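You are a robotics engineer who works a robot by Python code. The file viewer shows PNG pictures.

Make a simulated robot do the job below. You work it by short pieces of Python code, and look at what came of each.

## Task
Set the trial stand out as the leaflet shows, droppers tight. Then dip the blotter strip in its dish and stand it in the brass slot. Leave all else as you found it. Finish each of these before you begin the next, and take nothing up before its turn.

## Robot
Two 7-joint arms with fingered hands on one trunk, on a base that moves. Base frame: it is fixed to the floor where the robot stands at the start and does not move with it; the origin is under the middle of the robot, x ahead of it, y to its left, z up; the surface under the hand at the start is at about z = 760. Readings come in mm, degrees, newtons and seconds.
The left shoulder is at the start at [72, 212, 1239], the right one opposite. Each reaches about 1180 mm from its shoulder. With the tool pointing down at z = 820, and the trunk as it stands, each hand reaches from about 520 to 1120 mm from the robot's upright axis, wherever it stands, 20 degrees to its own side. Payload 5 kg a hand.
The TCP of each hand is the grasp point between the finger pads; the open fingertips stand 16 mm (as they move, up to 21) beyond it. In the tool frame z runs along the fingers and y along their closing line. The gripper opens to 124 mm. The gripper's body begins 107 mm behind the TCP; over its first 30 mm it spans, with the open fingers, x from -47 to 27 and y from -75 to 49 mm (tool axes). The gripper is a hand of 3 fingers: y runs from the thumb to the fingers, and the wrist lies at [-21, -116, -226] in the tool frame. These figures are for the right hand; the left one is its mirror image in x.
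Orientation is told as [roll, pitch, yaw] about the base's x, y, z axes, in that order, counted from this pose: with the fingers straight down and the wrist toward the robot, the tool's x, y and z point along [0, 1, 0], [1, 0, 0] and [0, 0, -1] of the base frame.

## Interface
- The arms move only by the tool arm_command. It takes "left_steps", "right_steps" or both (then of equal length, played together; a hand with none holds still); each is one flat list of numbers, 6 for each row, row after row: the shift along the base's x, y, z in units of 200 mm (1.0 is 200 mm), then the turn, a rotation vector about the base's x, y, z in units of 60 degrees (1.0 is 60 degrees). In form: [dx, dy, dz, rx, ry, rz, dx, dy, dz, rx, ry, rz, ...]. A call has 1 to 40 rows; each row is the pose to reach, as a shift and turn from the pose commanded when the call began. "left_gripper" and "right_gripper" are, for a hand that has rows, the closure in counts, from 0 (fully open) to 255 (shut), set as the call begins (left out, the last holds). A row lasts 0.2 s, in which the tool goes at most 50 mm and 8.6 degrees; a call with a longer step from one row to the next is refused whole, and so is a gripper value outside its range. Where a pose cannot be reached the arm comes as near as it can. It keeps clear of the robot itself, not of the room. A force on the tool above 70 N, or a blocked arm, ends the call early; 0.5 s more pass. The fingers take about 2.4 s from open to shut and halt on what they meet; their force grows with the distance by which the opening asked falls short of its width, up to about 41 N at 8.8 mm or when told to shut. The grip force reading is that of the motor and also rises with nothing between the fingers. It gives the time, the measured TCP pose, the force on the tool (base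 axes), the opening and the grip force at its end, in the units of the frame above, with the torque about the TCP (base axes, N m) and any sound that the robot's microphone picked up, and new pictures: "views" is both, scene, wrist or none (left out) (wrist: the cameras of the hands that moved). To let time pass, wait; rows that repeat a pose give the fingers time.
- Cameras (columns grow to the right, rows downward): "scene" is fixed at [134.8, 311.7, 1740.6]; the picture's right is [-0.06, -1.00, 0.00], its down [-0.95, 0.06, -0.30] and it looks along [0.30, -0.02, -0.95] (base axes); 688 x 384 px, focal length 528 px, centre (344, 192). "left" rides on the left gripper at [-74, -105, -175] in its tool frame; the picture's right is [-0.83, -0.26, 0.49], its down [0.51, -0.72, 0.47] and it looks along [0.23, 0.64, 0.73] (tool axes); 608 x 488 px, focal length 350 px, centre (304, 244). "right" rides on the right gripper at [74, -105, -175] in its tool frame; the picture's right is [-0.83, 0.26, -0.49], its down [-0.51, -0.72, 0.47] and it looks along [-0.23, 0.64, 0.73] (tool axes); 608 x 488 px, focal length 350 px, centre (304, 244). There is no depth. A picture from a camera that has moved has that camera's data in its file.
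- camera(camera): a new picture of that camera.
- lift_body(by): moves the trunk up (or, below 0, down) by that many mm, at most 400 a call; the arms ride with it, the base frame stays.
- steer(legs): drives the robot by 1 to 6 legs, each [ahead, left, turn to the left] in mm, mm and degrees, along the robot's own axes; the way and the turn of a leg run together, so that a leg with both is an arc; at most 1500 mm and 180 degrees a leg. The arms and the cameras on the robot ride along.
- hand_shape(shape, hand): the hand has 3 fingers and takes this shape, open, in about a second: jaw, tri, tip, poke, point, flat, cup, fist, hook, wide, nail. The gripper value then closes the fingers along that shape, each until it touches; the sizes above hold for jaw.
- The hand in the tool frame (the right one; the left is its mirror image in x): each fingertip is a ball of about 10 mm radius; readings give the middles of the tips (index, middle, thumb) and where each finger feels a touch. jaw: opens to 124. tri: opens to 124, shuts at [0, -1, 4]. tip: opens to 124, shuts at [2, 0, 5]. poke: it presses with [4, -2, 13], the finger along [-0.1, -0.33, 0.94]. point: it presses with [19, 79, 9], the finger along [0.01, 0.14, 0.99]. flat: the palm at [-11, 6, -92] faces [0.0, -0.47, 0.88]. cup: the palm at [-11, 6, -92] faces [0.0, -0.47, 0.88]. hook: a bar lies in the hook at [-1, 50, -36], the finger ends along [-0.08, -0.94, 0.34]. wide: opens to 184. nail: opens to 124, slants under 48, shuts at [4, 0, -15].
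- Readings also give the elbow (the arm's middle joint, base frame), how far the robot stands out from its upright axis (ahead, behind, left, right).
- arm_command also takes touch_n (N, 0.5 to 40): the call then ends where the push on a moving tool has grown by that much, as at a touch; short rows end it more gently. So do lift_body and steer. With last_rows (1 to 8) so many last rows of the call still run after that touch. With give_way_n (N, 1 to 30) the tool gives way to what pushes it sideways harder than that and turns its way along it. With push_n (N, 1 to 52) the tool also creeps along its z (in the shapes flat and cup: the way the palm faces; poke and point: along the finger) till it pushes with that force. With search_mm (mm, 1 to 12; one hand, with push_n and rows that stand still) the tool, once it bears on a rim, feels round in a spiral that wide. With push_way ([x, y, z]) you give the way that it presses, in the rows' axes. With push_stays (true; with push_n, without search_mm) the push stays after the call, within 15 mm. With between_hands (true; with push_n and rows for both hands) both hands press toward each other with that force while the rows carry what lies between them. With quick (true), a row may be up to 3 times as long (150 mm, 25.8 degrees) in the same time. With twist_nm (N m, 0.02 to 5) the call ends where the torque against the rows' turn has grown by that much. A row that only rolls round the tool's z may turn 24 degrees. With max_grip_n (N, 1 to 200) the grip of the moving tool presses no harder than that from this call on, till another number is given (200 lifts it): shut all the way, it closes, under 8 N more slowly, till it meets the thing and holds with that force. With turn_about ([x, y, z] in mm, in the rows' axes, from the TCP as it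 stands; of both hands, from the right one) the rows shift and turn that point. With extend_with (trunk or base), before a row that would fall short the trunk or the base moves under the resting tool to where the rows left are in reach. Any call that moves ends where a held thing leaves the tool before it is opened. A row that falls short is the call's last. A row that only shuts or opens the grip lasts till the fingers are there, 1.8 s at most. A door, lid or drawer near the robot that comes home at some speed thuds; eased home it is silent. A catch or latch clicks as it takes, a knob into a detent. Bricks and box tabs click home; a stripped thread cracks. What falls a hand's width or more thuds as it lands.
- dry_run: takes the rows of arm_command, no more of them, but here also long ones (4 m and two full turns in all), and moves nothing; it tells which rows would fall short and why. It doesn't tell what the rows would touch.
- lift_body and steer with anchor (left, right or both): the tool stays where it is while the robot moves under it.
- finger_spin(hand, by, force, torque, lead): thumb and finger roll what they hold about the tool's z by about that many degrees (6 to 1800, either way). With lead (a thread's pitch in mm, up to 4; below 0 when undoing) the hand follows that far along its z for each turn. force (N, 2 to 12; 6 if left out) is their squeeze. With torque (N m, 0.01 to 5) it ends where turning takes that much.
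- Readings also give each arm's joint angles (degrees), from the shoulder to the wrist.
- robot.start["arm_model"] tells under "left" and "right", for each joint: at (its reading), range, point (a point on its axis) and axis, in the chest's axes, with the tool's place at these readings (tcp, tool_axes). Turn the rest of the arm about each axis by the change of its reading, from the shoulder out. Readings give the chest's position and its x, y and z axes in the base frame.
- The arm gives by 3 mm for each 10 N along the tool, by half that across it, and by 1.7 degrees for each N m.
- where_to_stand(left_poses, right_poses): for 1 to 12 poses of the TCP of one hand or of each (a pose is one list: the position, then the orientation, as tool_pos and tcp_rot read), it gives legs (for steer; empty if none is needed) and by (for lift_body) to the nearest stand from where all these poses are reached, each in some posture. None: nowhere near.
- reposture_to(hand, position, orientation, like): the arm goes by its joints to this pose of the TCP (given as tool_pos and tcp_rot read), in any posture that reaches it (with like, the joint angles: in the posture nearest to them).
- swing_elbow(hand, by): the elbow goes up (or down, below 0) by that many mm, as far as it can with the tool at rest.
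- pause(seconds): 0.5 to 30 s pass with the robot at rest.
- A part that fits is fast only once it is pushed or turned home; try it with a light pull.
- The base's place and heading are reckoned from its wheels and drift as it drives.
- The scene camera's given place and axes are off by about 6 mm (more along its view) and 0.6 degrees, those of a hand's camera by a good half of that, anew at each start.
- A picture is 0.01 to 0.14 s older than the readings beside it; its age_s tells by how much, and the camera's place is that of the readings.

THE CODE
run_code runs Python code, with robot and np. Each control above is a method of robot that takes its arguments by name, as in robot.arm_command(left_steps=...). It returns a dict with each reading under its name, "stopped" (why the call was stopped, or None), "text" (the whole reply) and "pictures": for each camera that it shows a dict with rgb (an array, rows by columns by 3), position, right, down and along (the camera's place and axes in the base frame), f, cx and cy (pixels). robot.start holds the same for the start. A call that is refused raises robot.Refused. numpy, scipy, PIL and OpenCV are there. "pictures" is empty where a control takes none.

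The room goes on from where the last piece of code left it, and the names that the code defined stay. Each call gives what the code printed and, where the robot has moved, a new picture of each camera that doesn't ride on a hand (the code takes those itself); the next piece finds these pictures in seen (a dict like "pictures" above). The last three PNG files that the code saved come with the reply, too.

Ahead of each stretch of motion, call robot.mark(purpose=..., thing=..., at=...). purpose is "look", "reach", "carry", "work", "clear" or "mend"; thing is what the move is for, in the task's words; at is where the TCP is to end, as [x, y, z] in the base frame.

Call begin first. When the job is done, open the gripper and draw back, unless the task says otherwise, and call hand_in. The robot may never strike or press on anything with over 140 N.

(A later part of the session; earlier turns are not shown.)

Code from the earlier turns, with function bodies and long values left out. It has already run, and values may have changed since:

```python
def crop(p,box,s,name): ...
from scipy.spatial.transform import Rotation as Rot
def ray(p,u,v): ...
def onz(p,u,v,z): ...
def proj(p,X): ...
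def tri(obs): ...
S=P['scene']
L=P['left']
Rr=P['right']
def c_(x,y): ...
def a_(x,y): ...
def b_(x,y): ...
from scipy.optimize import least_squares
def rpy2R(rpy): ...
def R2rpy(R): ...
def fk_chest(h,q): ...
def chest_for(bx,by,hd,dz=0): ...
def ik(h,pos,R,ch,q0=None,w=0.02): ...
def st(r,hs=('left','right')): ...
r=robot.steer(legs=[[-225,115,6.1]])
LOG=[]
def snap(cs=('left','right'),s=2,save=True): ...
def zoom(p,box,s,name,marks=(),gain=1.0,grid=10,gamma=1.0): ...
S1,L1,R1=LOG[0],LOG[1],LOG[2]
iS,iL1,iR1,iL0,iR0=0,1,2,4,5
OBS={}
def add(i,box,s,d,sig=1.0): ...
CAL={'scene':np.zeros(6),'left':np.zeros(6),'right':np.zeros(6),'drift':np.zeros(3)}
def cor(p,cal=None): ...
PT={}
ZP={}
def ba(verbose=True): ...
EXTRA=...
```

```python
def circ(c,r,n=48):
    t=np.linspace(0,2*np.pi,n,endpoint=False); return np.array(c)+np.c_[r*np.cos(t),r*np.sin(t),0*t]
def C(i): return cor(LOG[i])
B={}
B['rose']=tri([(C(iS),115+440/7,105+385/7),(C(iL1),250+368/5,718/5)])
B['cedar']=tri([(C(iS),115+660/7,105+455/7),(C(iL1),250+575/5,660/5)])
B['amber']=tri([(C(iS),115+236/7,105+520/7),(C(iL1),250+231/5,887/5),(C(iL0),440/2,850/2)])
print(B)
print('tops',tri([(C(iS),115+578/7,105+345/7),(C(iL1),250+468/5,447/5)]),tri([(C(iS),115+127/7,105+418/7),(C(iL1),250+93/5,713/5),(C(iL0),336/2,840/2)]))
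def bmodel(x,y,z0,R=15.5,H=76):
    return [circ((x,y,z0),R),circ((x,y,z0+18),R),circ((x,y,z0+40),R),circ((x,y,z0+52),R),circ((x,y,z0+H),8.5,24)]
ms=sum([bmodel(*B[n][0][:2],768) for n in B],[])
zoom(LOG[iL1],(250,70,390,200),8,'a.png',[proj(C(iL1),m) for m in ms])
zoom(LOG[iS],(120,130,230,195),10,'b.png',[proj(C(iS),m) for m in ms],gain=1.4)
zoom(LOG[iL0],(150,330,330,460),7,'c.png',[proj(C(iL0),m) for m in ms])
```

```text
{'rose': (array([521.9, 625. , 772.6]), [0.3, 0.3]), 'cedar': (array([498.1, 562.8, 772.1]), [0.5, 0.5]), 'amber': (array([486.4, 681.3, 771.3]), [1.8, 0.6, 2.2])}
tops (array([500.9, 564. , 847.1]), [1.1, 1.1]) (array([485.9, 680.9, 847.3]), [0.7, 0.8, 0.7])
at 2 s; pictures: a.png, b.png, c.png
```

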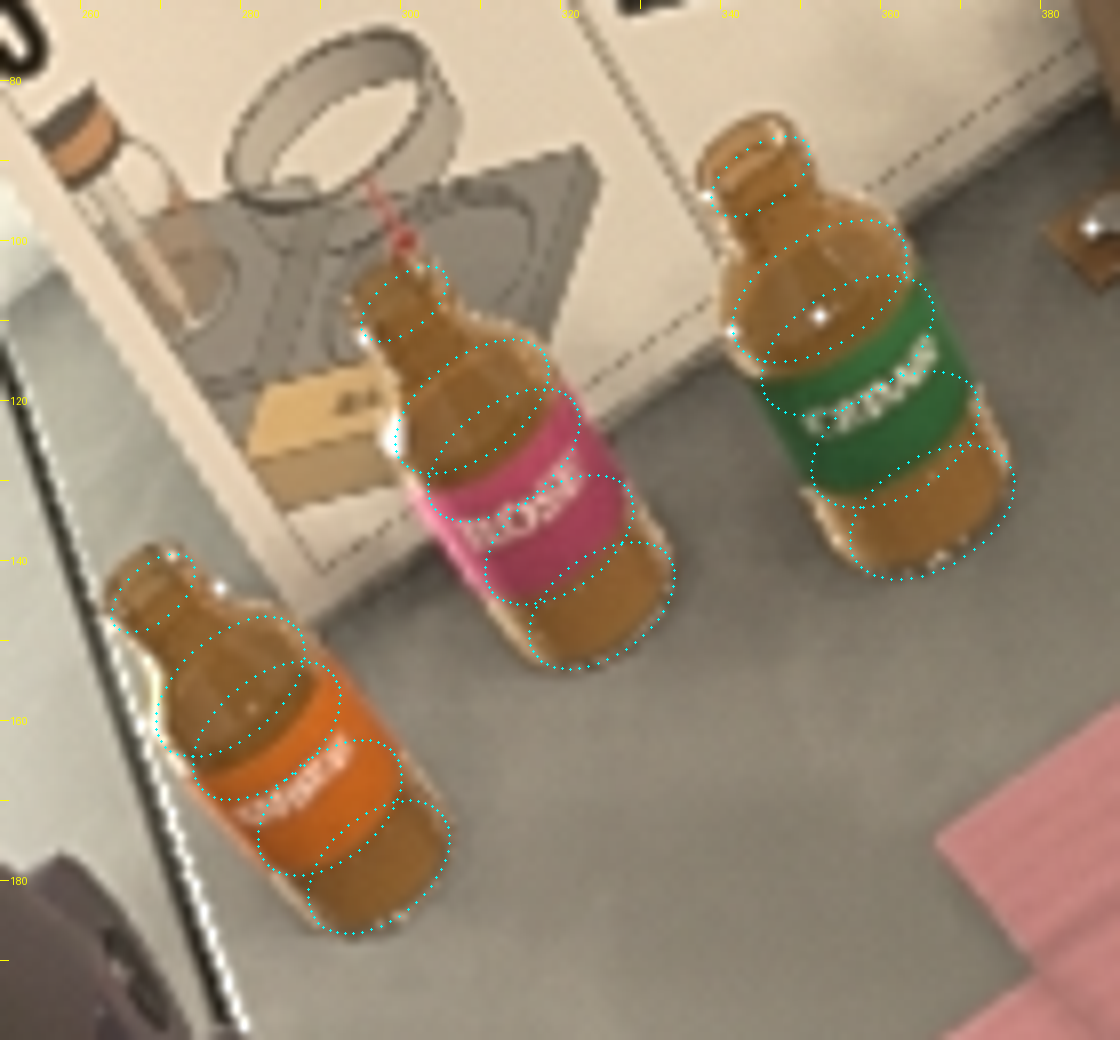

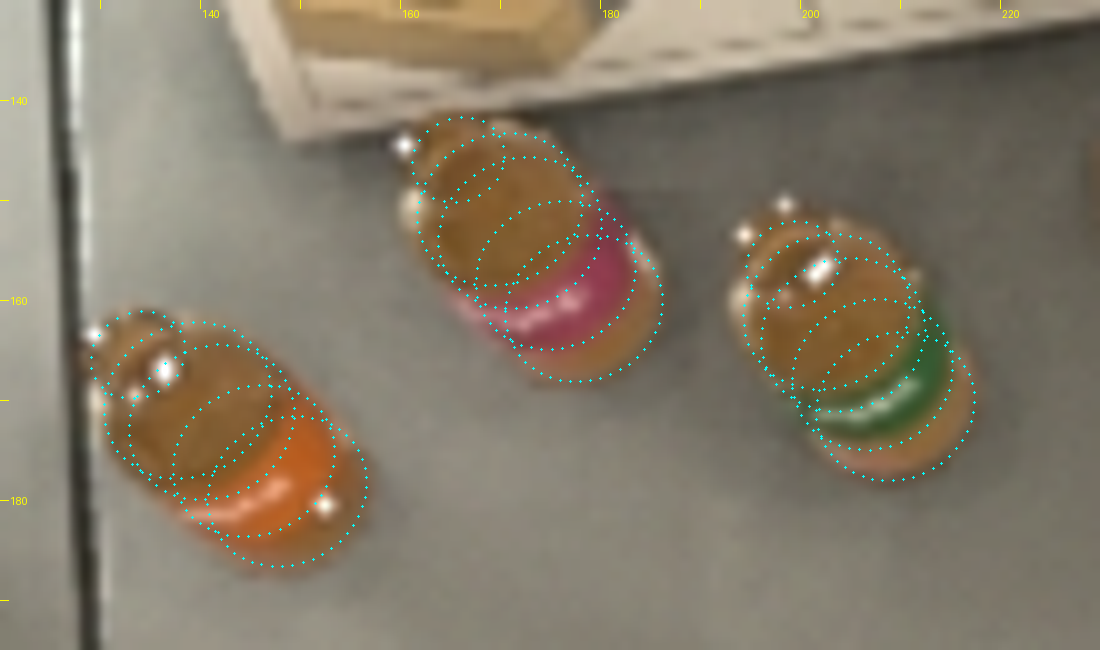

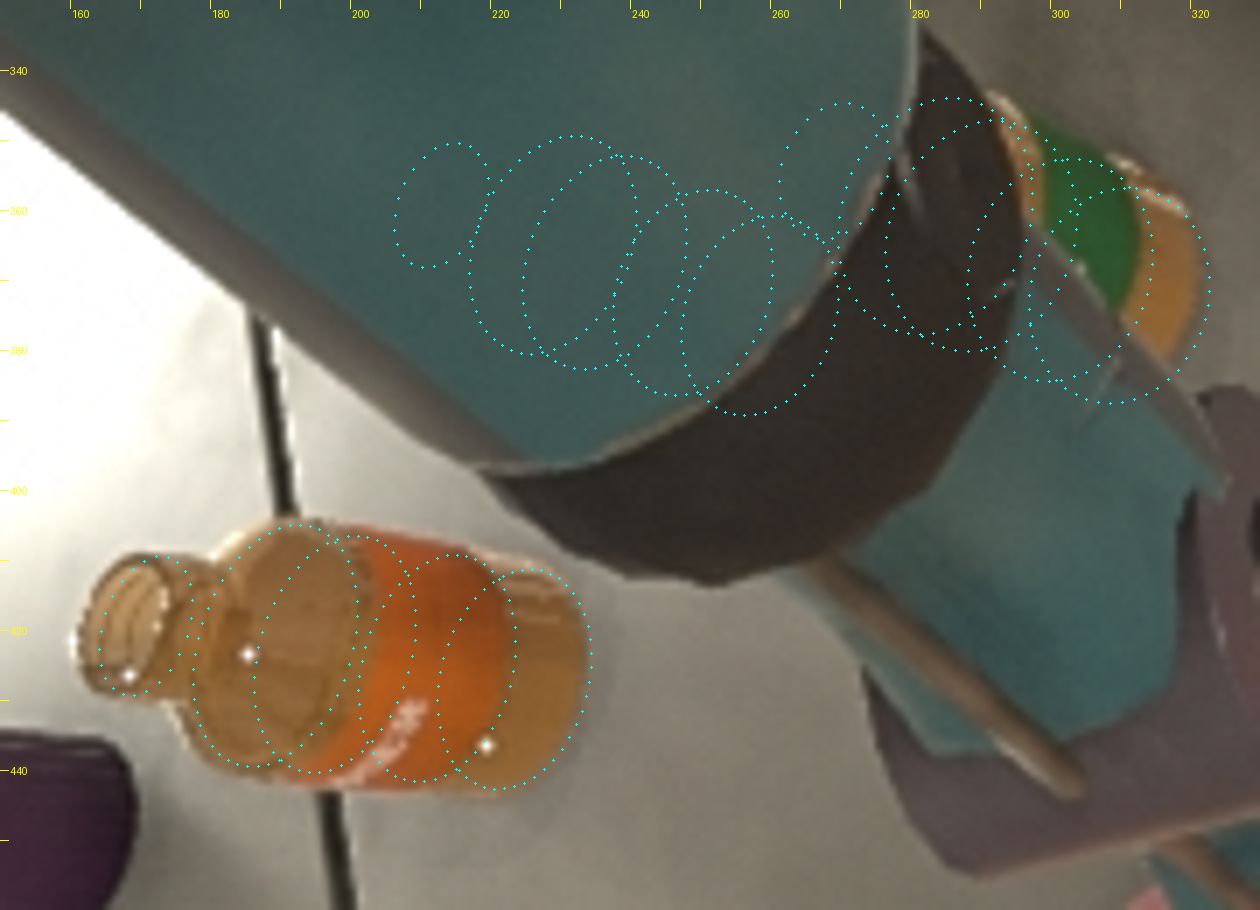

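```python
from scipy.spatial.transform import Slerp
NOW={}
def upd(r):
    NOW.update({k:v for k,v in r.items() if k not in('pictures',)}); return r
upd(r)
def pose(h): return np.array(NOW[h+'_tool_pos'],float),rpy2R(NOW[h+'_tcp_rot'])
def path(p0,R0_,wps,rnd=30):
    P_=[np.array(p0,float)];Rs=[R0_]
    for w in wps:
        P_.append(np.array(w[0],float)); Rs.append(Rs[-1] if len(w)<2 or w[1] is None else (rpy2R(w[1]) if np.ndim(w[1])==1 else w[1]))
    seg=[max(np.linalg.norm(P_[i+1]-P_[i]),5.5*np.degrees(Rot.from_matrix(Rs[i+1]@Rs[i].T).magnitude()),1e-3) for i in range(len(wps))]
    s=np.r_[0,np.cumsum(seg)]; sl=Slerp(s,Rot.from_matrix(Rs)); P_=np.array(P_)
    lin=lambda t:np.array([np.interp(t,s,P_[:,k]) for k in range(3)])
    def f(t):
        t=min(max(t,0),s[-1]); p=lin(t)
        for i in range(1,len(s)-1):
            d=min(rnd,seg[i-1]/2,seg[i]/2)
            if abs(t-s[i])<d:
                u=(t-s[i]+d)/(2*d); p=(1-u)**2*lin(s[i]-d)+2*u*(1-u)*P_[i]+u*u*lin(s[i]+d)
        return p,sl(t).as_matrix()
    return f,s[-1]
def prof(n):
    if n<=2: return np.arange(1,n+1)/n
    k=min(3,n//2); w=np.ones(n)
    for i in range(k): w[i]=w[n-1-i]=(i+1)/(k+1)
    return np.cumsum(w)/w.sum()
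def rows(plan,v=40,rnd=30,nmin=1,hold=0):
    F={h:path(*pose(h),w,rnd) for h,w in plan.items()}
    Lm=max(l for f,l in F.values()); n=nmin
    while np.max(np.diff(np.r_[0,prof(n)]))*Lm>v: n+=1
    out={}
    for h,(f,l) in F.items():
        p0,Ra=pose(h); rs=[]
        for u in list(prof(n))+[1]*hold:
            p,Rm=f(u*l); rs+=list((p-p0)/200)+list(np.degrees(Rot.from_matrix(Rm@Ra.T).as_rotvec())/60)
        out[h+'_steps']=[float(x) for x in rs]
    return out
def go(left=None,right=None,v=40,rnd=30,nmin=1,hold=0,dry=False,**kw):
    plan={h:w for h,w in(('left',left),('right',right)) if w is not None}
    a=rows(plan,v,rnd,nmin,hold)
    if dry:
        print(robot.dry_run(**a)['text']);return
    r=upd(robot.arm_command(**a,**kw)); st(r,tuple(plan))
    for l in r['text'].split('\n'):
        if any(k in l.lower() for k in('sound','short','touch','heard','note')): print('  >',l)
    return r
YAW=6.4
def T(a,b,z=0):  # table-aligned offset: a forward, b left
    c,s=np.cos(np.radians(YAW)),np.sin(np.radians(YAW)); return np.array([a*c-b*s,a*s+b*c,z])
lw=[((475,622,905),(0,0,YAW))]; rw=[((320,-190,940),(0,0,20))]
go(lw,rw,dry=True)
robot.mark(purpose='reach',thing='rose bottle',at=[475,622,905])
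r=go(lw,rw,left_gripper=135)
print(r['text'])
o=snap()
```

```text
every row is in reach
left fingertips at the last pose, as now bent (base frame): [[545.0, 622.0, 902.0], [544.0, 647.0, 901.0], [402.0, 615.0, 904.0]]
right fingertips at the last pose, as now bent (base frame): [[382.0, -156.0, 936.0], [391.0, -180.0, 935.0], [251.0, -214.0, 938.0]]
t 5.5 stopped None
left [475.2, 623.9, 905.0] [-0.1, 0.2, 6.7] F [-0.2, 0.4, -0.5] T [0.02, 0.01, -0.02] gap 58.6 gf 0.1 q [54.3, 47.7, -12.6, 102.0, 43.4, -79.7, 17.6]
right [320.9, -187.2, 939.8] [0.3, -0.3, 19.6] F [0.2, -0.2, -0.1] T [0.03, 0.02, 0.03] gap 123.8 gf 0.1 q [60.4, 94.6, -47.5, 138.7, 55.4, -48.6, 46.2]
clock: 5.5
left_tool_pos: [475.2, 623.9, 905.0]
left_tcp_rot: [-0.1, 0.2, 6.7]
left_wrist_force: [-0.2, 0.4, -0.5]
left_torque: [0.02, 0.01, -0.02]
left_finger_gap: 58.6
left_finger_force: 0.1
left_shape: jaw
left_fingertips: [[-7.6, 38.7, 5.1], [15.3, 39.3, 5.3], [0.0, -39.3, 2.3]]
left_joint angles: [54.3, 47.7, -12.6, 102.0, 43.4, -79.7, 17.6]
left_elbow: [-47.9, 691.0, 963.9]
right_tool_pos: [320.9, -187.2, 939.8]
right_tcp_rot: [0.3, -0.3, 19.6]
right_wrist_force: [0.2, -0.2, -0.1]
right_torque: [0.03, 0.02, 0.03]
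right_finger_gap: 123.8
right_finger_force: 0.1
right_shape: jaw
right_fingertips: [[8.6, 70.4, 3.9], [-16.6, 71.1, 5.5], [0.1, -72.0, 2.2]]
right_joint angles: [60.4, 94.6, -47.5, 138.7, 55.4, -48.6, 46.2]
right_elbow: [-68.5, -575.7, 1260.8]
left joints allow a turn about the tool's z of: [190.0, -70.0]
right joints allow a turn about the tool's z of: [70.0, -220.0]
trunk travel left (down, up): [-434.0, 130.0]
robot x, y, heading: [-233.4, 103.5, 6.7]
stands out: [848.0, 260.0, 653.0, 775.0]
chest position: [-180.2, 110.1, 1249.8]
chest axes: [[0.8837, 0.1048, -0.4561], [-0.1178, 0.993, 0.0], [0.453, 0.0537, 0.8899]]
left idx 6
right idx 7
at 6 s; pictures: scene, left.png, right.png
```

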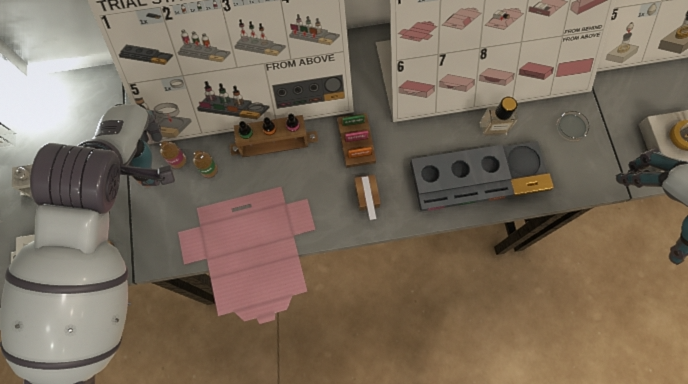

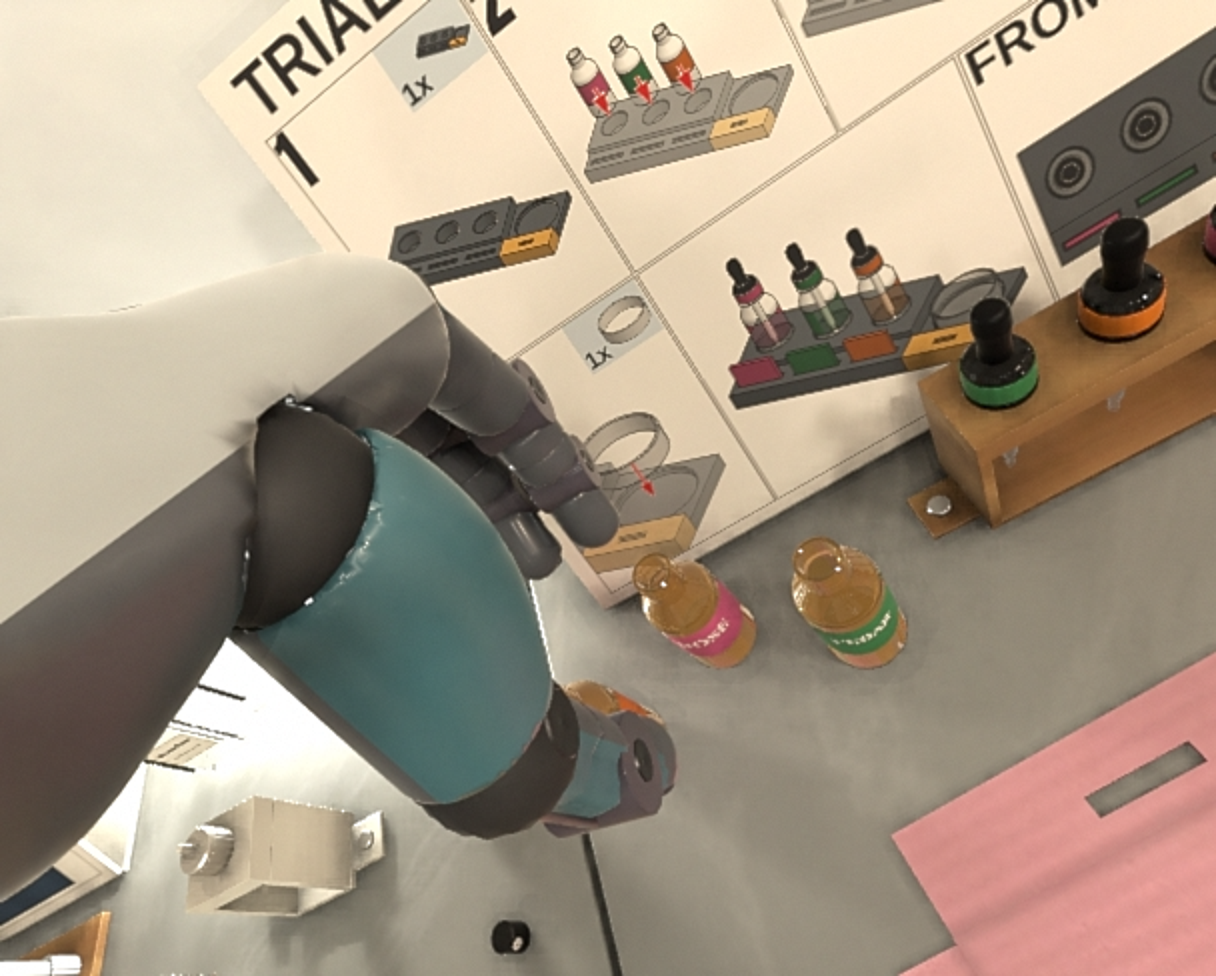

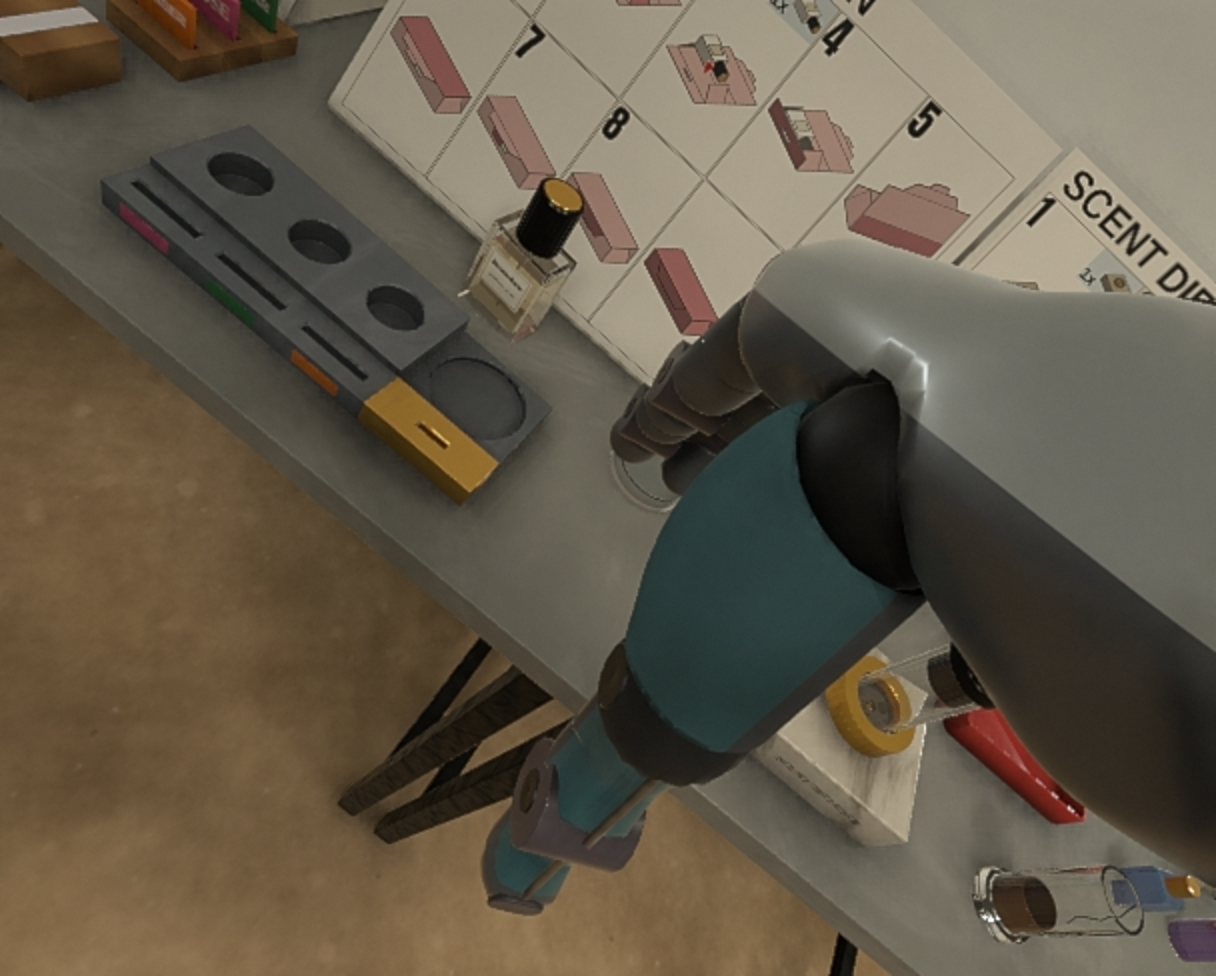

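```python
zoom(LOG[6],(280,90,608,440),3.5,'a.png')
zoom(LOG[7],(0,0,200,170),6.5,'b.png',gain=1.6)
zoom(LOG[7],(130,80,350,270),6,'c.png',gain=1.6)
```

```text
at 6 s; pictures: a.png, b.png, c.png
```

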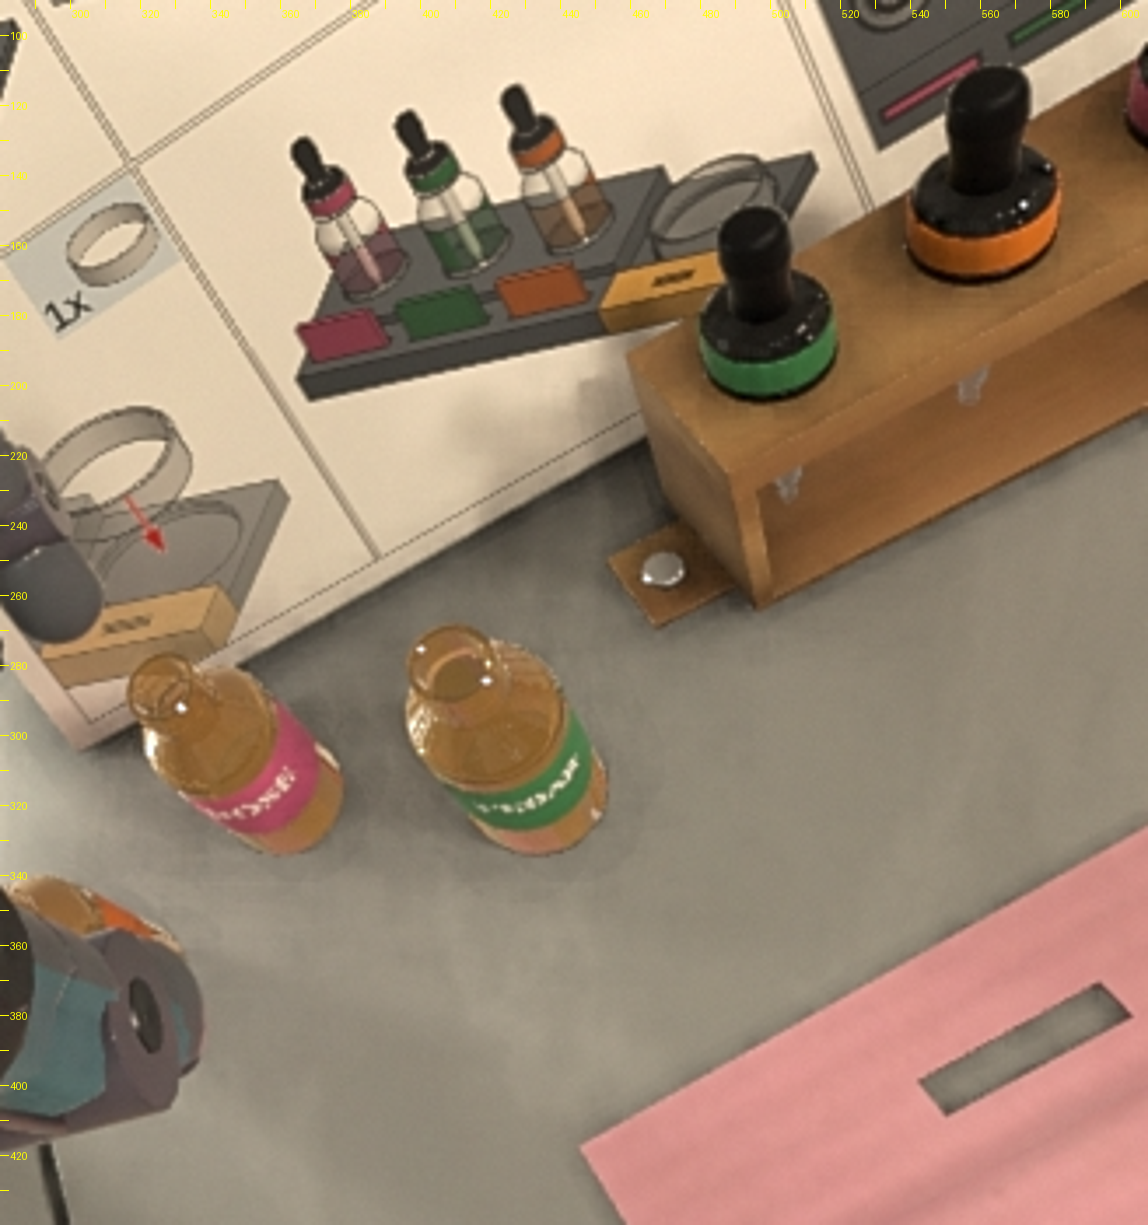

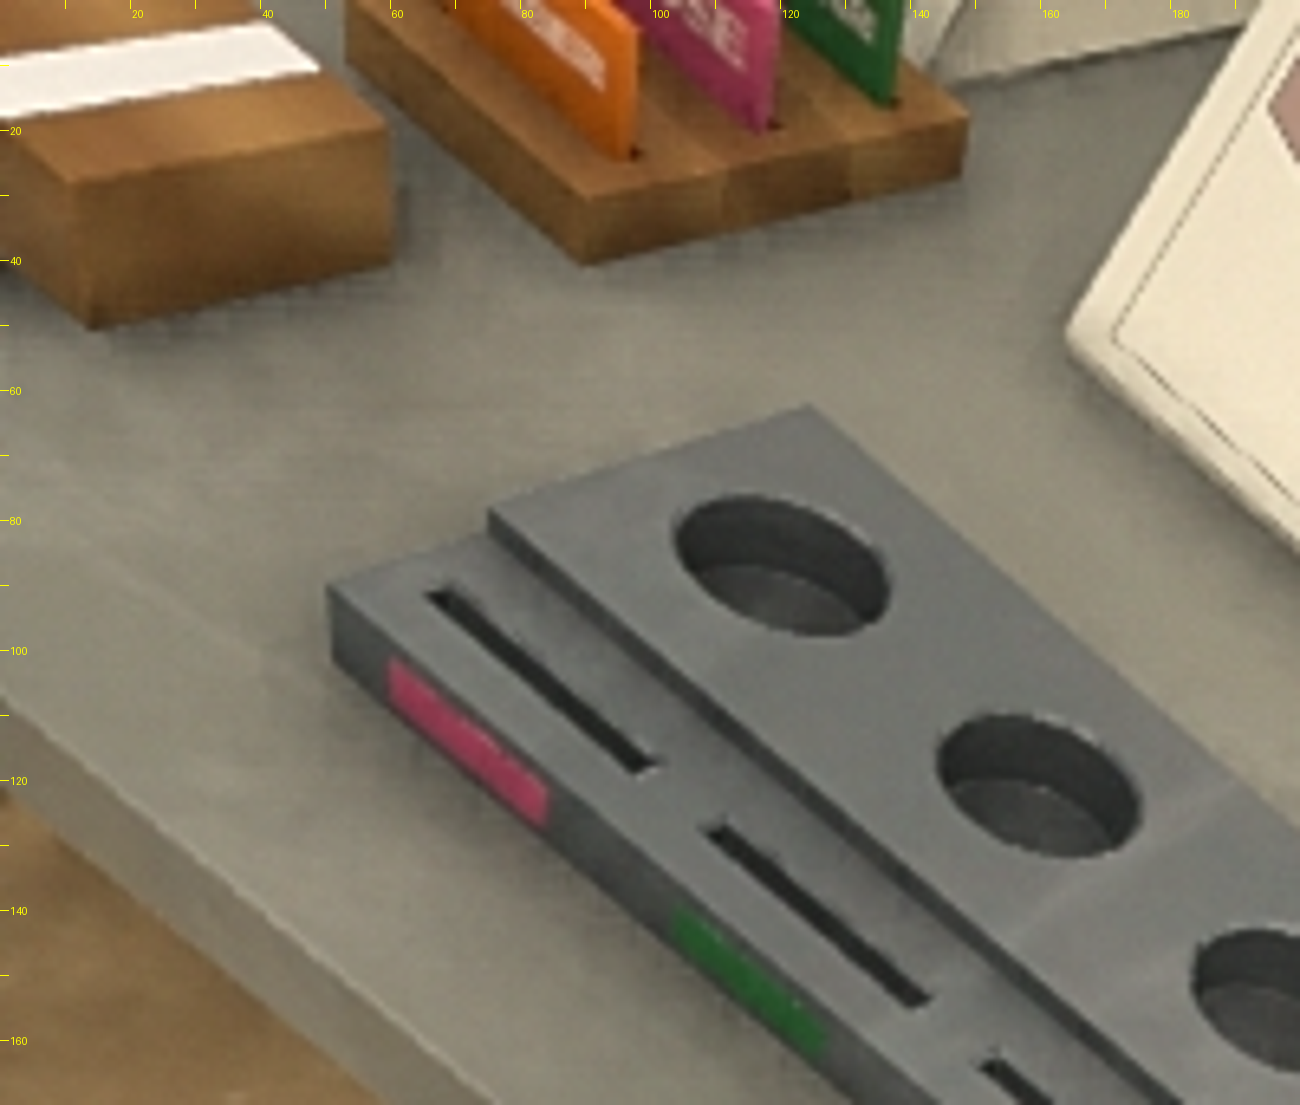

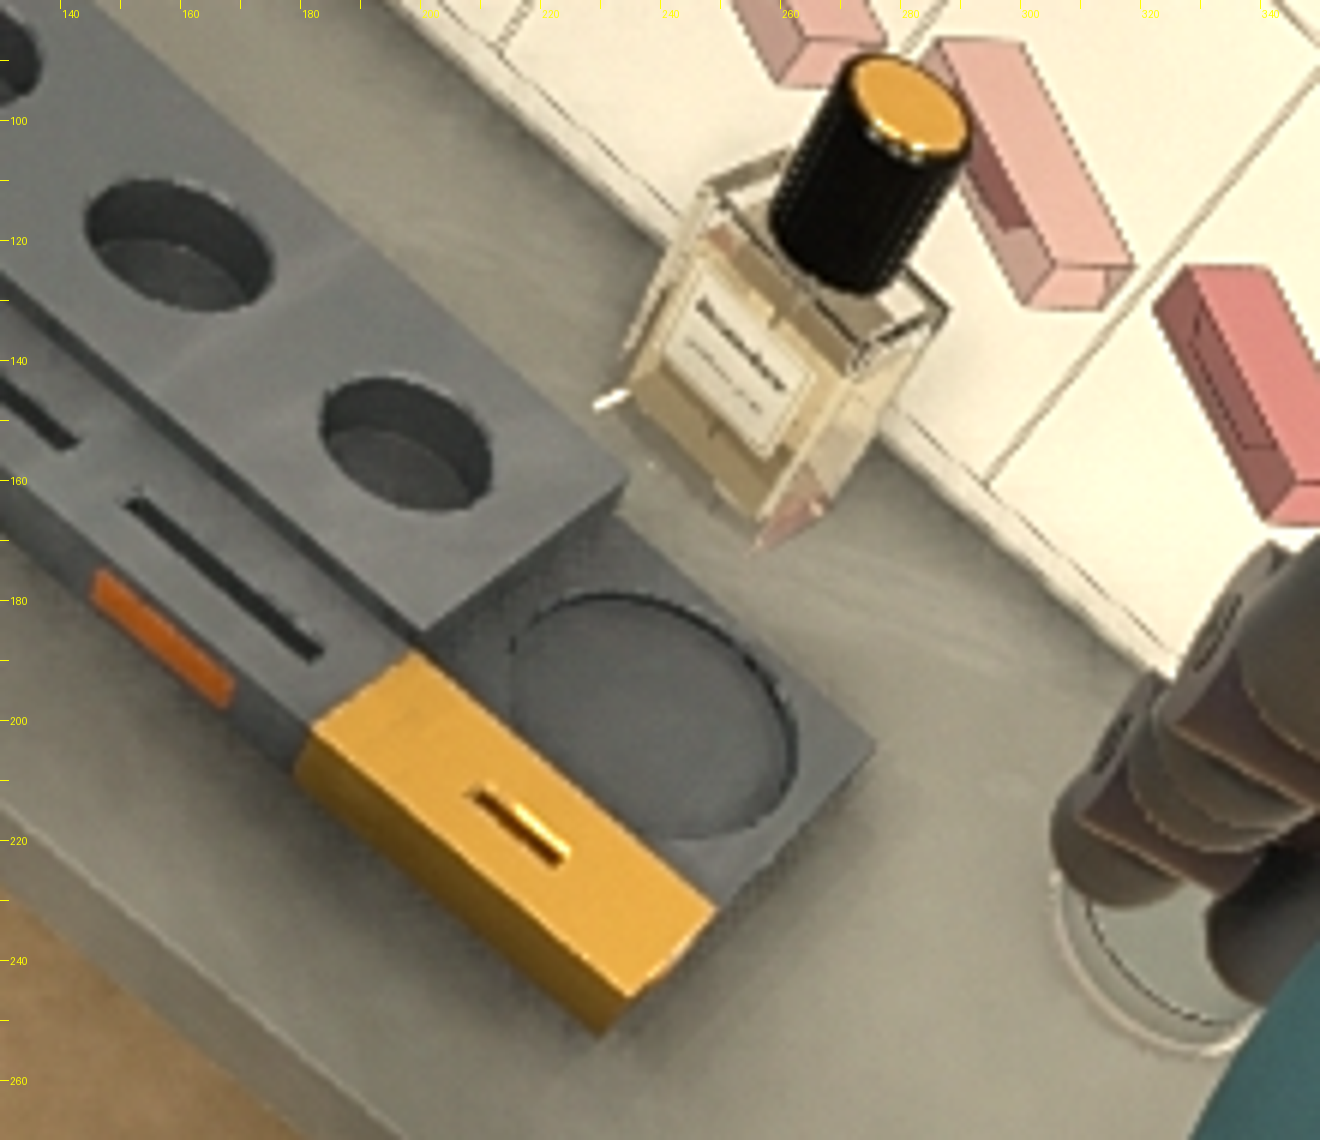

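```python
add(6,(280,90),3.5,dict(scrL=(663,569),rkBL=(627,355),rkFL0=(756,610),dG=(754,240),dA=(989,103),cD=(580,1147),slotc=(1025,1048),lfBL=(80,750),roseT=(161,686),cedarT=(451,660),lfX=(131,162),lfP=(817,154),lfQ=(310,402)))
add(6,(0,0),2,dict(faBL=(1017,153)),1.5)
add(iL1,(250,70),8,dict(cedarT=(752,153),roseT=(398,290),lfBL=(312,628)),1.5)
add(iL1,(250,0),5,dict(lfX=(229,123),lfQ=(390,359)))
add(7,(0,0),6.5,dict(stFL=(262,23),stFR=(320,68),blFR=(387,124),blNR=(73,182),sBL=(808,404),sML=(488,513),sFL=(327,588),h1=(782,566),h2=(1039,785),lf2BL=(1064,337),s1l=(438,594),s1r=(650,768),s2l=(712,828),s2r=(923,1001),tAr=(630,30),trFR0=(585,266),blNR0=(92,330)))
add(7,(130,80),6,dict(h3=(406,444),s3l=(132,502),s3r=(316,657),brBL=(413,650),brBR=(718,910),brFR=(629,997),brFL=(312,727),perf=(909,102),sBR=(877,745),sBM=(627,476),brs=(519,825)))
add(iS,(325,100),8,dict(sML=(757,746),s1r=(982,785),s2l=(1036,773),h2=(1083,552),trFR0=(407,500)))
add(iS,(460,85),8,dict(h3=(245,634),s2r=(145,866),s3l=(199,858),sBM=(345,483),brs=(577,789)))
add(iR1,(130,170),5,dict(sML=(582,828),sFL=(522,948),trFR0=(445,460),blNR0=(241,742)))
add(iR1,(310,330),7,dict(sBR=(712,298),brs=(553,650)))
TIP=[]  # (pic index, world point, u, v, sigma)
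def addtip(i,h,k,u,v,sig=1.0):
    p,Rm=pose(h); TIP.append((i,p+Rm@np.array(NOW[h+'_fingertips'][k]),u,v,sig))
addtip(6,'left',0,280+57/3.5,90+594/3.5); addtip(7,'right',0,130+1122/6,80+836/6)
EXTRA.append(lambda cal,X:np.concatenate([(proj(cor(LOG[i],cal),w)-[u,v])/s for i,w,u,v,s in TIP]))
EXTRA.append(lambda cal,X:[(X[a][2]-X['h1'][2])/0.4 for a in('h2','h3','sBL','sML','sBM')]+[(X[a][2]-X['s1l'][2])/0.4 for a in('s1r','s2l','s2r','s3l','s3r','sFL')]+[(X[a][2]-X['stFL'][2])/0.5 for a in('stFR','stNL','stNR')]+[(X[a][2]+1.5-X['cA'][2])/1. for a in('rkFL0','rkFR0','trFR0','blNR0')])
ba()
for i,w,u,v,s in TIP: print(proj(C(i),w),u,v)
```

```text
scene [3.28, 3.52, -8.86, 0.2, -0.39, -0.4] sd [2.92, 3.81, 1.96, 0.21, 0.16, 0.06]
left [2.44, 3.11, 5.65, -0.04, -0.2, -0.28] sd [0.93, 0.86, 1.82, 0.09, 0.13, 0.09]
right [4.1, 8.09, 0.68, -0.13, -0.35, 0.32] sd [0.99, 1.24, 1.76, 0.14, 0.14, 0.05]
drift [-3.25, 5.04, -0.03] sd [0.62, 0.91, 0.08]
cA [459.3 420.4 761.5] {0: 0.5, 2: 0.2, 4: 0.1, 1: 0.0}
cB [431.6 369.8 761.8] {0: 0.4, 2: 0.2, 4: 0.2, 1: 0.4}
cC [369.3 356.2 761.5] {0: 0.3, 2: 0.1, 1: 0.0}
cD [422.7 584.7 761.7] {0: 0.5, 1: 0.2, 6: 0.1}
cE [376.8 619.4 761.5] {0: 0.4, 1: 0.3}
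scrL [543.9 512.5 764.3] {0: 0.7, 4: 0.4, 1: 0.2, 6: 0.2}
scrR [562.4 355.  764.6] {0: 0.3, 2: 0.3, 4: 0.5, 1: 0.9}
rkBL [564.9 502.3 826.6] {0: 0.4, 4: 0.3, 1: 0.2, 6: 0.3}
rkBR [580.8 369.7 826.5] {0: 0.4, 2: 0.2, 4: 0.1}
rkFL0 [526.4 497.5 759.6] {0: 0.1, 2: 0.4, 4: 0.4, 1: 0.5, 6: 0.4}
rkFR0 [542.5 365.3 759.5] {0: 0.2, 2: 0.3, 4: 0.4, 1: 0.5}
dG [547.7 478.2 867.9] {0: 0.2, 2: 1.1, 4: 0.6, 1: 0.7, 6: 1.7}
dA [553.5 433.5 866.5] {0: 0.4, 2: 0.9, 4: 0.9, 6: 0.8}
dR [557.5 388.3 869.3] {0: 0.2, 2: 0.2, 4: 0.1}
lfBL [562.6 686.7 762.7] {0: 0.2, 6: 0.4, 1: 0.9}
slotc [419.4 497.6 761.9] {0: 0.1, 4: 0.3, 1: 0.4, 6: 0.5}
stFL [460.1 262.4 789.7] {0: 0.5, 2: 0.4, 7: 0.8}
stFR [462.  250.3 789.8] {0: 0.4, 2: 0.3, 7: 0.5}
stNL [375.5 252.1 789.8] {0: 0.6, 2: 0.2}
stNR [377.5 239.9 789.8] {0: 0.4, 2: 0.2}
blFL [460.7 275.8 789.3] {0: 0.0, 2: 0.0}
blFR [464.9 237.  788.8] {0: 0.3, 2: 0.6, 7: 0.5}
blNR [406.8 229.9 788.1] {0: 0.4, 2: 0.2, 7: 0.0}
sBL [494.7 162.6 783.3] {0: 0.7, 2: 0.8, 7: 0.7}
h1 [463.  129.  783.2] {0: 0.0, 2: 0.4, 7: 0.3}
lf2BL [585.1 189.8 763. ] {0: 0.1, 2: 0.6, 5: 1.5, 7: 0.6}
tCl [581.1 292.1 800.3] {0: 0.6, 2: 0.5, 4: 0.3}
tCr [585.  249.8 801.5] {0: 0.3, 2: 0.1, 4: 0.1}
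tRl [546.3 287.9 800.3] {0: 0.7, 2: 0.4, 4: 0.2}
tRr [550.9 244.6 800.9] {0: 0.2, 2: 0.2, 4: 0.1}
tAl [511.7 283.9 800.8] {0: 0.9, 2: 0.4, 4: 0.2}
tAr [516.  241.2 801. ] {0: 0.4, 2: 0.5, 7: 0.5}
s1l [409.4 145.5 776.7] {0: 0.2, 2: 0.1, 7: 0.4}
brBL [445.6 -27.5 776.4] {0: 0.5, 2: 0.3, 7: 0.1}
brBR [ 454.7 -105.7  776.3] {0: 0.1, 2: 0.2, 7: 0.1}
brFR [ 424.7 -108.4  776.3] {0: 0.5, 2: 0.1, 7: 0.2}
brFL [415.6 -30.8 776.4] {0: 1.1, 2: 0.1, 7: 0.5}
s3r [427.8 -19.3 776.7] {0: 0.2, 2: 0.1, 7: 0.0}
perf [561.8 -14.  869.4] {0: 0.3, 5: 1.2, 7: 0.8}
lf2BR [ 635.4 -229.3  760.9] {0: 0.2, 2: 0.3, 5: 1.2}
faBL [639.2 425.8 842.9] {2: 0.1, 4: 0.2, 0: 0.6, 6: 0.8}
faBR [654.  289.8 843.4] {2: 0.2, 4: 0.2, 0: 0.4}
faFR [628.1 286.7 796.5] {2: 0.3, 4: 0.4, 0: 4.5}
cF [313.9 604.6 761.4] {1: 0.2, 0: 0.5}
cG [216.5 538.3 761.2] {1: 0.0, 0: 0.2}
roseT [524.7 627.  839.8] {6: 0.2, 1: 0.9}
cedarT [503.1 563.3 839.3] {6: 0.1, 1: 0.6}
lfX [646.6 586.6 883.2] {6: 0.3, 1: 0.7}
lfQ [603.7 574.8 816.5] {6: 0.1, 1: 0.1}
sML [424.3 154.  783. ] {7: 0.5, 0: 0.5, 2: 0.4}
sFL [395.1 151.8 776.5] {7: 0.7, 2: 0.6}
h2 [470.1  69.2 783.1] {7: 0.1, 0: 0.2}
s1r [414.5 100.2 776.8] {7: 0.4, 0: 0.6}
s2l [415.8  86.1 776.6] {7: 0.2, 0: 0.4}
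s2r [421.4  40.4 776.8] {7: 0.3, 0: 0.5}
trFR0 [500.  230.9 759.7] {7: 0.1, 0: 0.4, 2: 0.2}
blNR0 [406.6 229.9 760. ] {7: 0.2, 2: 0.1}
h3 [476.5   9.4 783.1] {7: 0.2, 0: 0.2}
s3l [422.5  25.5 776.5] {7: 0.2, 0: 0.4}
sBR [526.3 -96.6 768.3] {7: 0.2, 2: 0.3}
sBM [514.9 -19.4 783.2] {7: 0.3, 0: 0.4}
brs [435.3 -68.3 775.5] {7: 0.1, 0: 0.3, 2: 0.2}
[297.3 261. ] 296.2857142857143 259.7142857142857
[316.8 217.8] 317.0 219.33333333333334
at 6 s; pictures: none, as the robot has not moved
```

```python
def cnt(gap): return int(round(np.clip(255*(1-gap/124.0),0,255)))
DN=(0,0,YAW)
g=np.r_[PT['roseT'][:2],806]-T(1,3)
robot.mark(purpose='reach',thing='rose bottle',at=g.tolist())
r=go([(g+[0,0,72],DN),(g,DN)],v=30,left_gripper=cnt(50))
o=snap(('left',))
```

```text
t 7.7 stopped None
left [523.3, 624.8, 808.1] [0.2, -0.2, 6.2] F [0.0, 0.0, -1.3] T [-0.04, -0.02, -0.01] gap 48.7 gf 0.0 q [54.7, 42.0, -16.9, 90.5, 38.6, -69.6, 13.0]
left idx 8
at 8 s; pictures: scene, left.png
```

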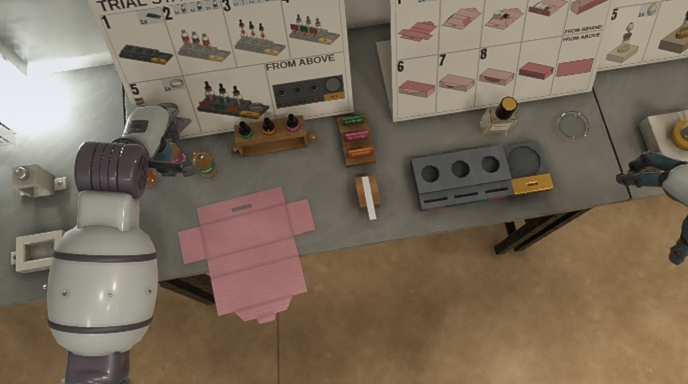

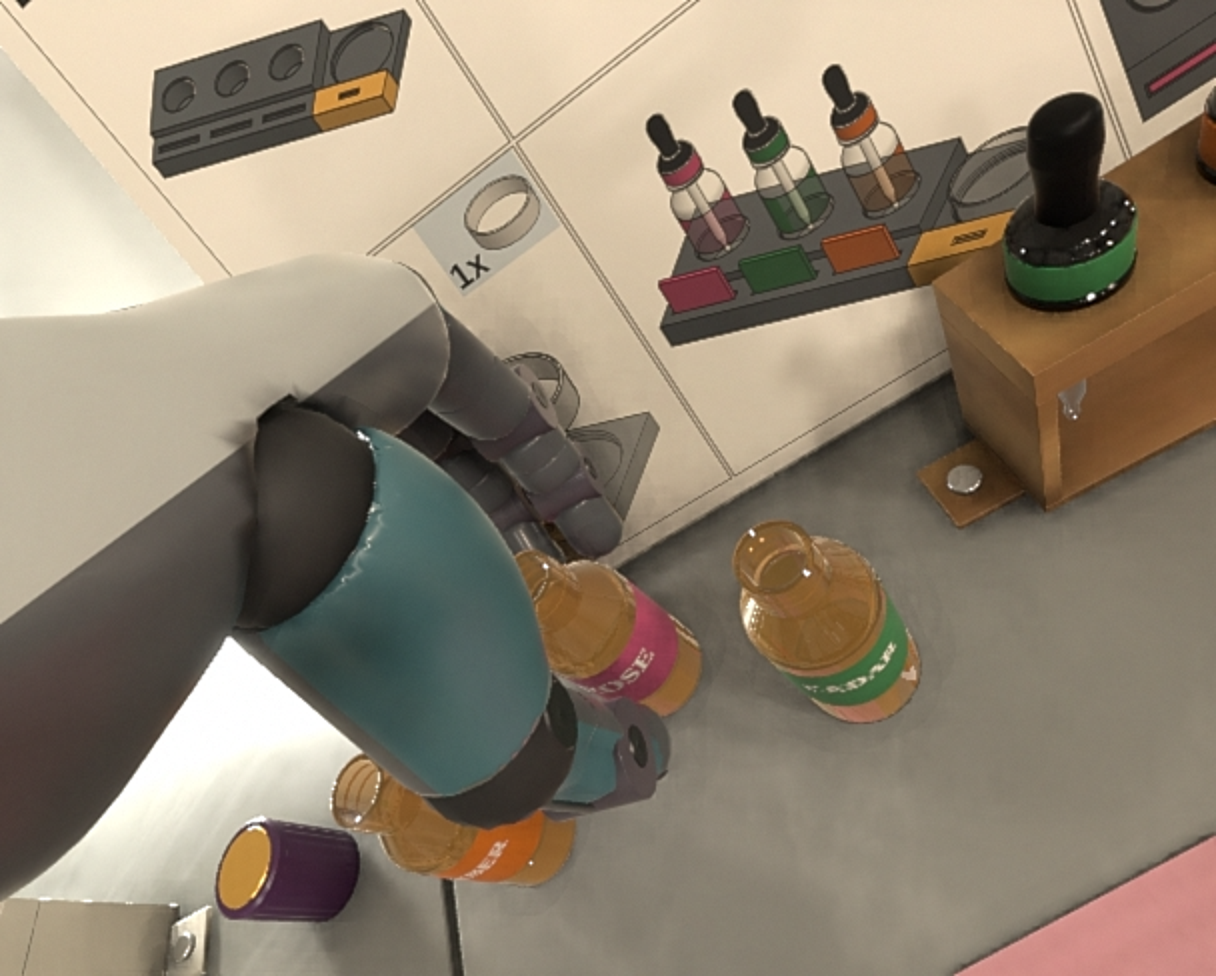

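```python
def bmodel(c,Rm=np.eye(3),R=16,H=80):
    loc=[circ((0,0,0),R),circ((0,0,18),R),circ((0,0,45),R),circ((0,0,H),9.5,32)]
    return [np.array(c)+m@Rm.T for m in loc]
add(8,(0,0),2,dict(scrL=(964,479),rkBL=(932,285),rkFL0=(1048,512),lfX=(514,142),lfP=(1040,120),cedarT=(774,558),lfQ=(673,346)),1.3); del OBS['lfP']
ms=bmodel(np.r_[PT['roseT'][:2],760])+bmodel(np.r_[PT['cedarT'][:2],760])+bmodel([488.5,683,760])
p,Rm=pose('left'); tips=[proj(C(8),p+Rm@np.array(t)) for t in NOW['left_fingertips']]
zoom(LOG[8],(150,220,480,460),4,'a.png',[proj(C(8),m) for m in ms]+tips)
print(NOW['left_fingertips'])
```

```text
[[-8.4, 35.0, 5.1], [15.2, 35.3, 5.1], [0.5, -35.9, 3.1]]
at 8 s; pictures: a.png
```

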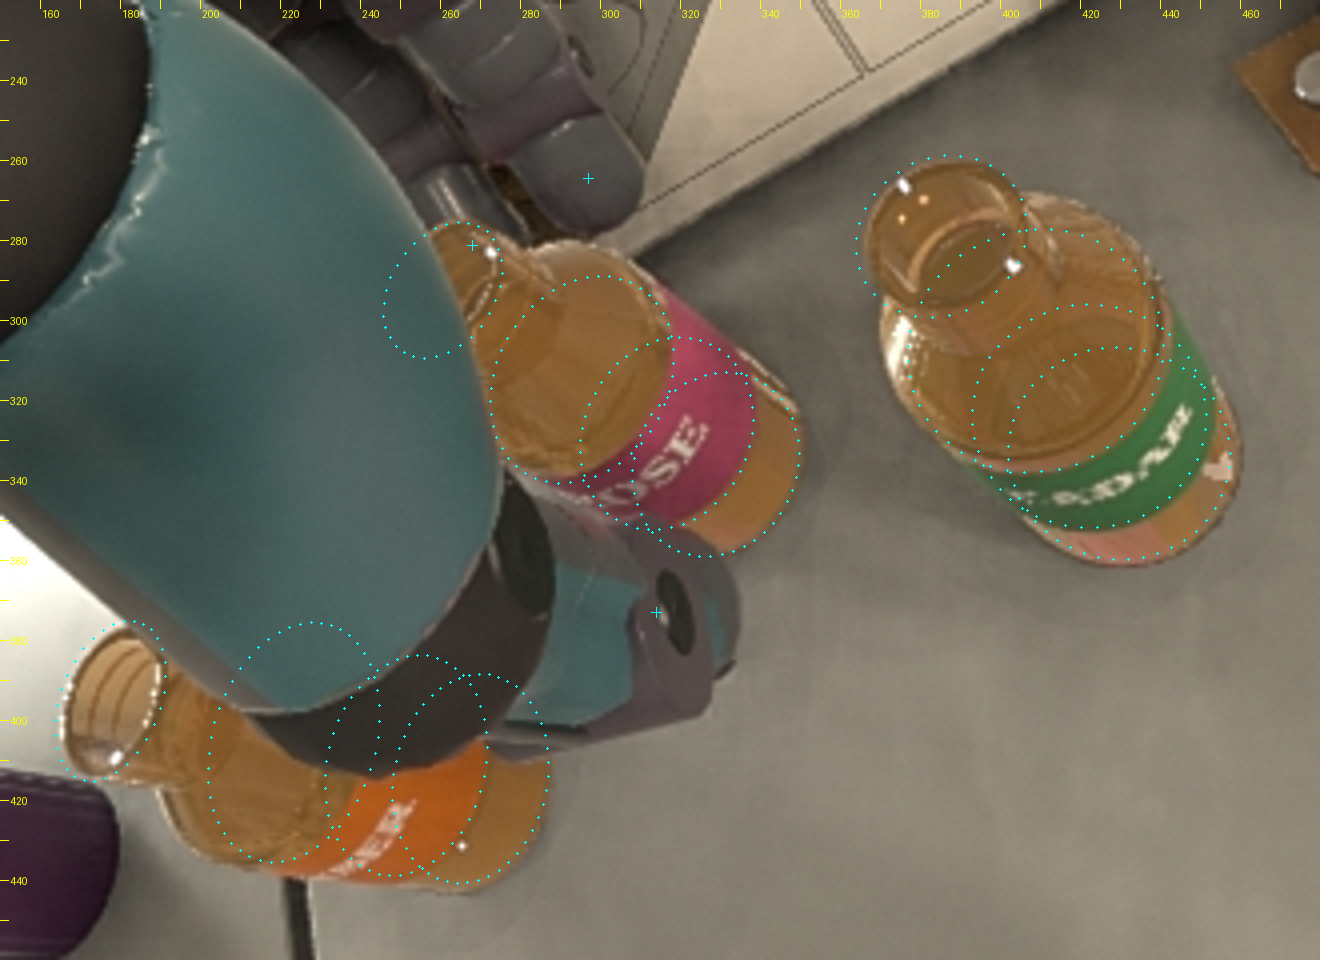

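```python
def grip(h,c,n=1,**kw):
    r=upd(robot.arm_command(**{h+'_steps':[0.]*6*n,h+'_gripper':c},**kw)); st(r,(h,)); print(r[h+'_fingertips'],[l for l in r['text'].split('\n') if 'touch' in l or 'sound' in l or 'feel' in l]); return r
r=grip('left',255,max_grip_n=12)
print(r['text'])
o=snap(('left',))
```

```text
t 9.2 stopped None
left [523.5, 624.8, 807.7] [0.2, -0.2, 6.2] F [-0.3, 1.3, 0.5] T [0.01, 0.0, -0.05] gap 24.1 gf 8.4 q [54.7, 42.0, -16.9, 90.5, 38.6, -69.6, 13.0]
[[-8.9, 21.8, 4.8], [15.1, 19.6, 4.8], [1.0, -24.6, 2.7]] ['left_touch: [[-4.0, 15.1, 4.6], [10.7, 12.2, 5.1], [0.7, -16.8, 4.4]]']
clock: 9.2
left_tool_pos: [523.5, 624.8, 807.7]
left_tcp_rot: [0.2, -0.2, 6.2]
left_wrist_force: [-0.3, 1.3, 0.5]
left_mean force: [0.06, 0.2, 0.03]
left_torque: [0.01, 0.0, -0.05]
left_finger_gap: 24.1
left_finger_force: 8.4
left_shape: jaw
left_fingertips: [[-8.9, 21.8, 4.8], [15.1, 19.6, 4.8], [1.0, -24.6, 2.7]]
left_touch: [[-4.0, 15.1, 4.6], [10.7, 12.2, 5.1], [0.7, -16.8, 4.4]]
left_joint angles: [54.7, 42.0, -16.9, 90.5, 38.6, -69.6, 13.0]
left_elbow: [-26.8, 655.2, 934.2]
right_tool_pos: [319.8, -187.9, 939.8]
right_tcp_rot: [0.3, -0.3, 19.5]
right_wrist_force: [0.1, 0.4, -0.3]
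right_mean force: [-0.09, 0.04, 0.11]
right_torque: [-0.01, -0.03, 0.02]
right_finger_gap: 123.8
right_finger_force: 0.1
right_shape: jaw
right_fingertips: [[8.6, 70.4, 3.9], [-16.6, 71.1, 5.5], [0.1, -72.0, 2.2]]
right_joint angles: [60.4, 94.6, -47.6, 138.8, 55.4, -48.7, 46.3]
right_elbow: [-68.5, -575.7, 1260.8]
left joints allow a turn about the tool's z of: [170.0, -200.0]
trunk travel left (down, up): [-434.0, 130.0]
robot x, y, heading: [-233.4, 103.5, 6.7]
stands out: [881.0, 260.0, 613.0, 775.0]
chest position: [-180.4, 110.1, 1249.8]
chest axes: [[0.8838, 0.1048, -0.456], [-0.1177, 0.993, 0.0], [0.4528, 0.0537, 0.89]]
left idx 9
at 9 s; pictures: scene, left.png
```

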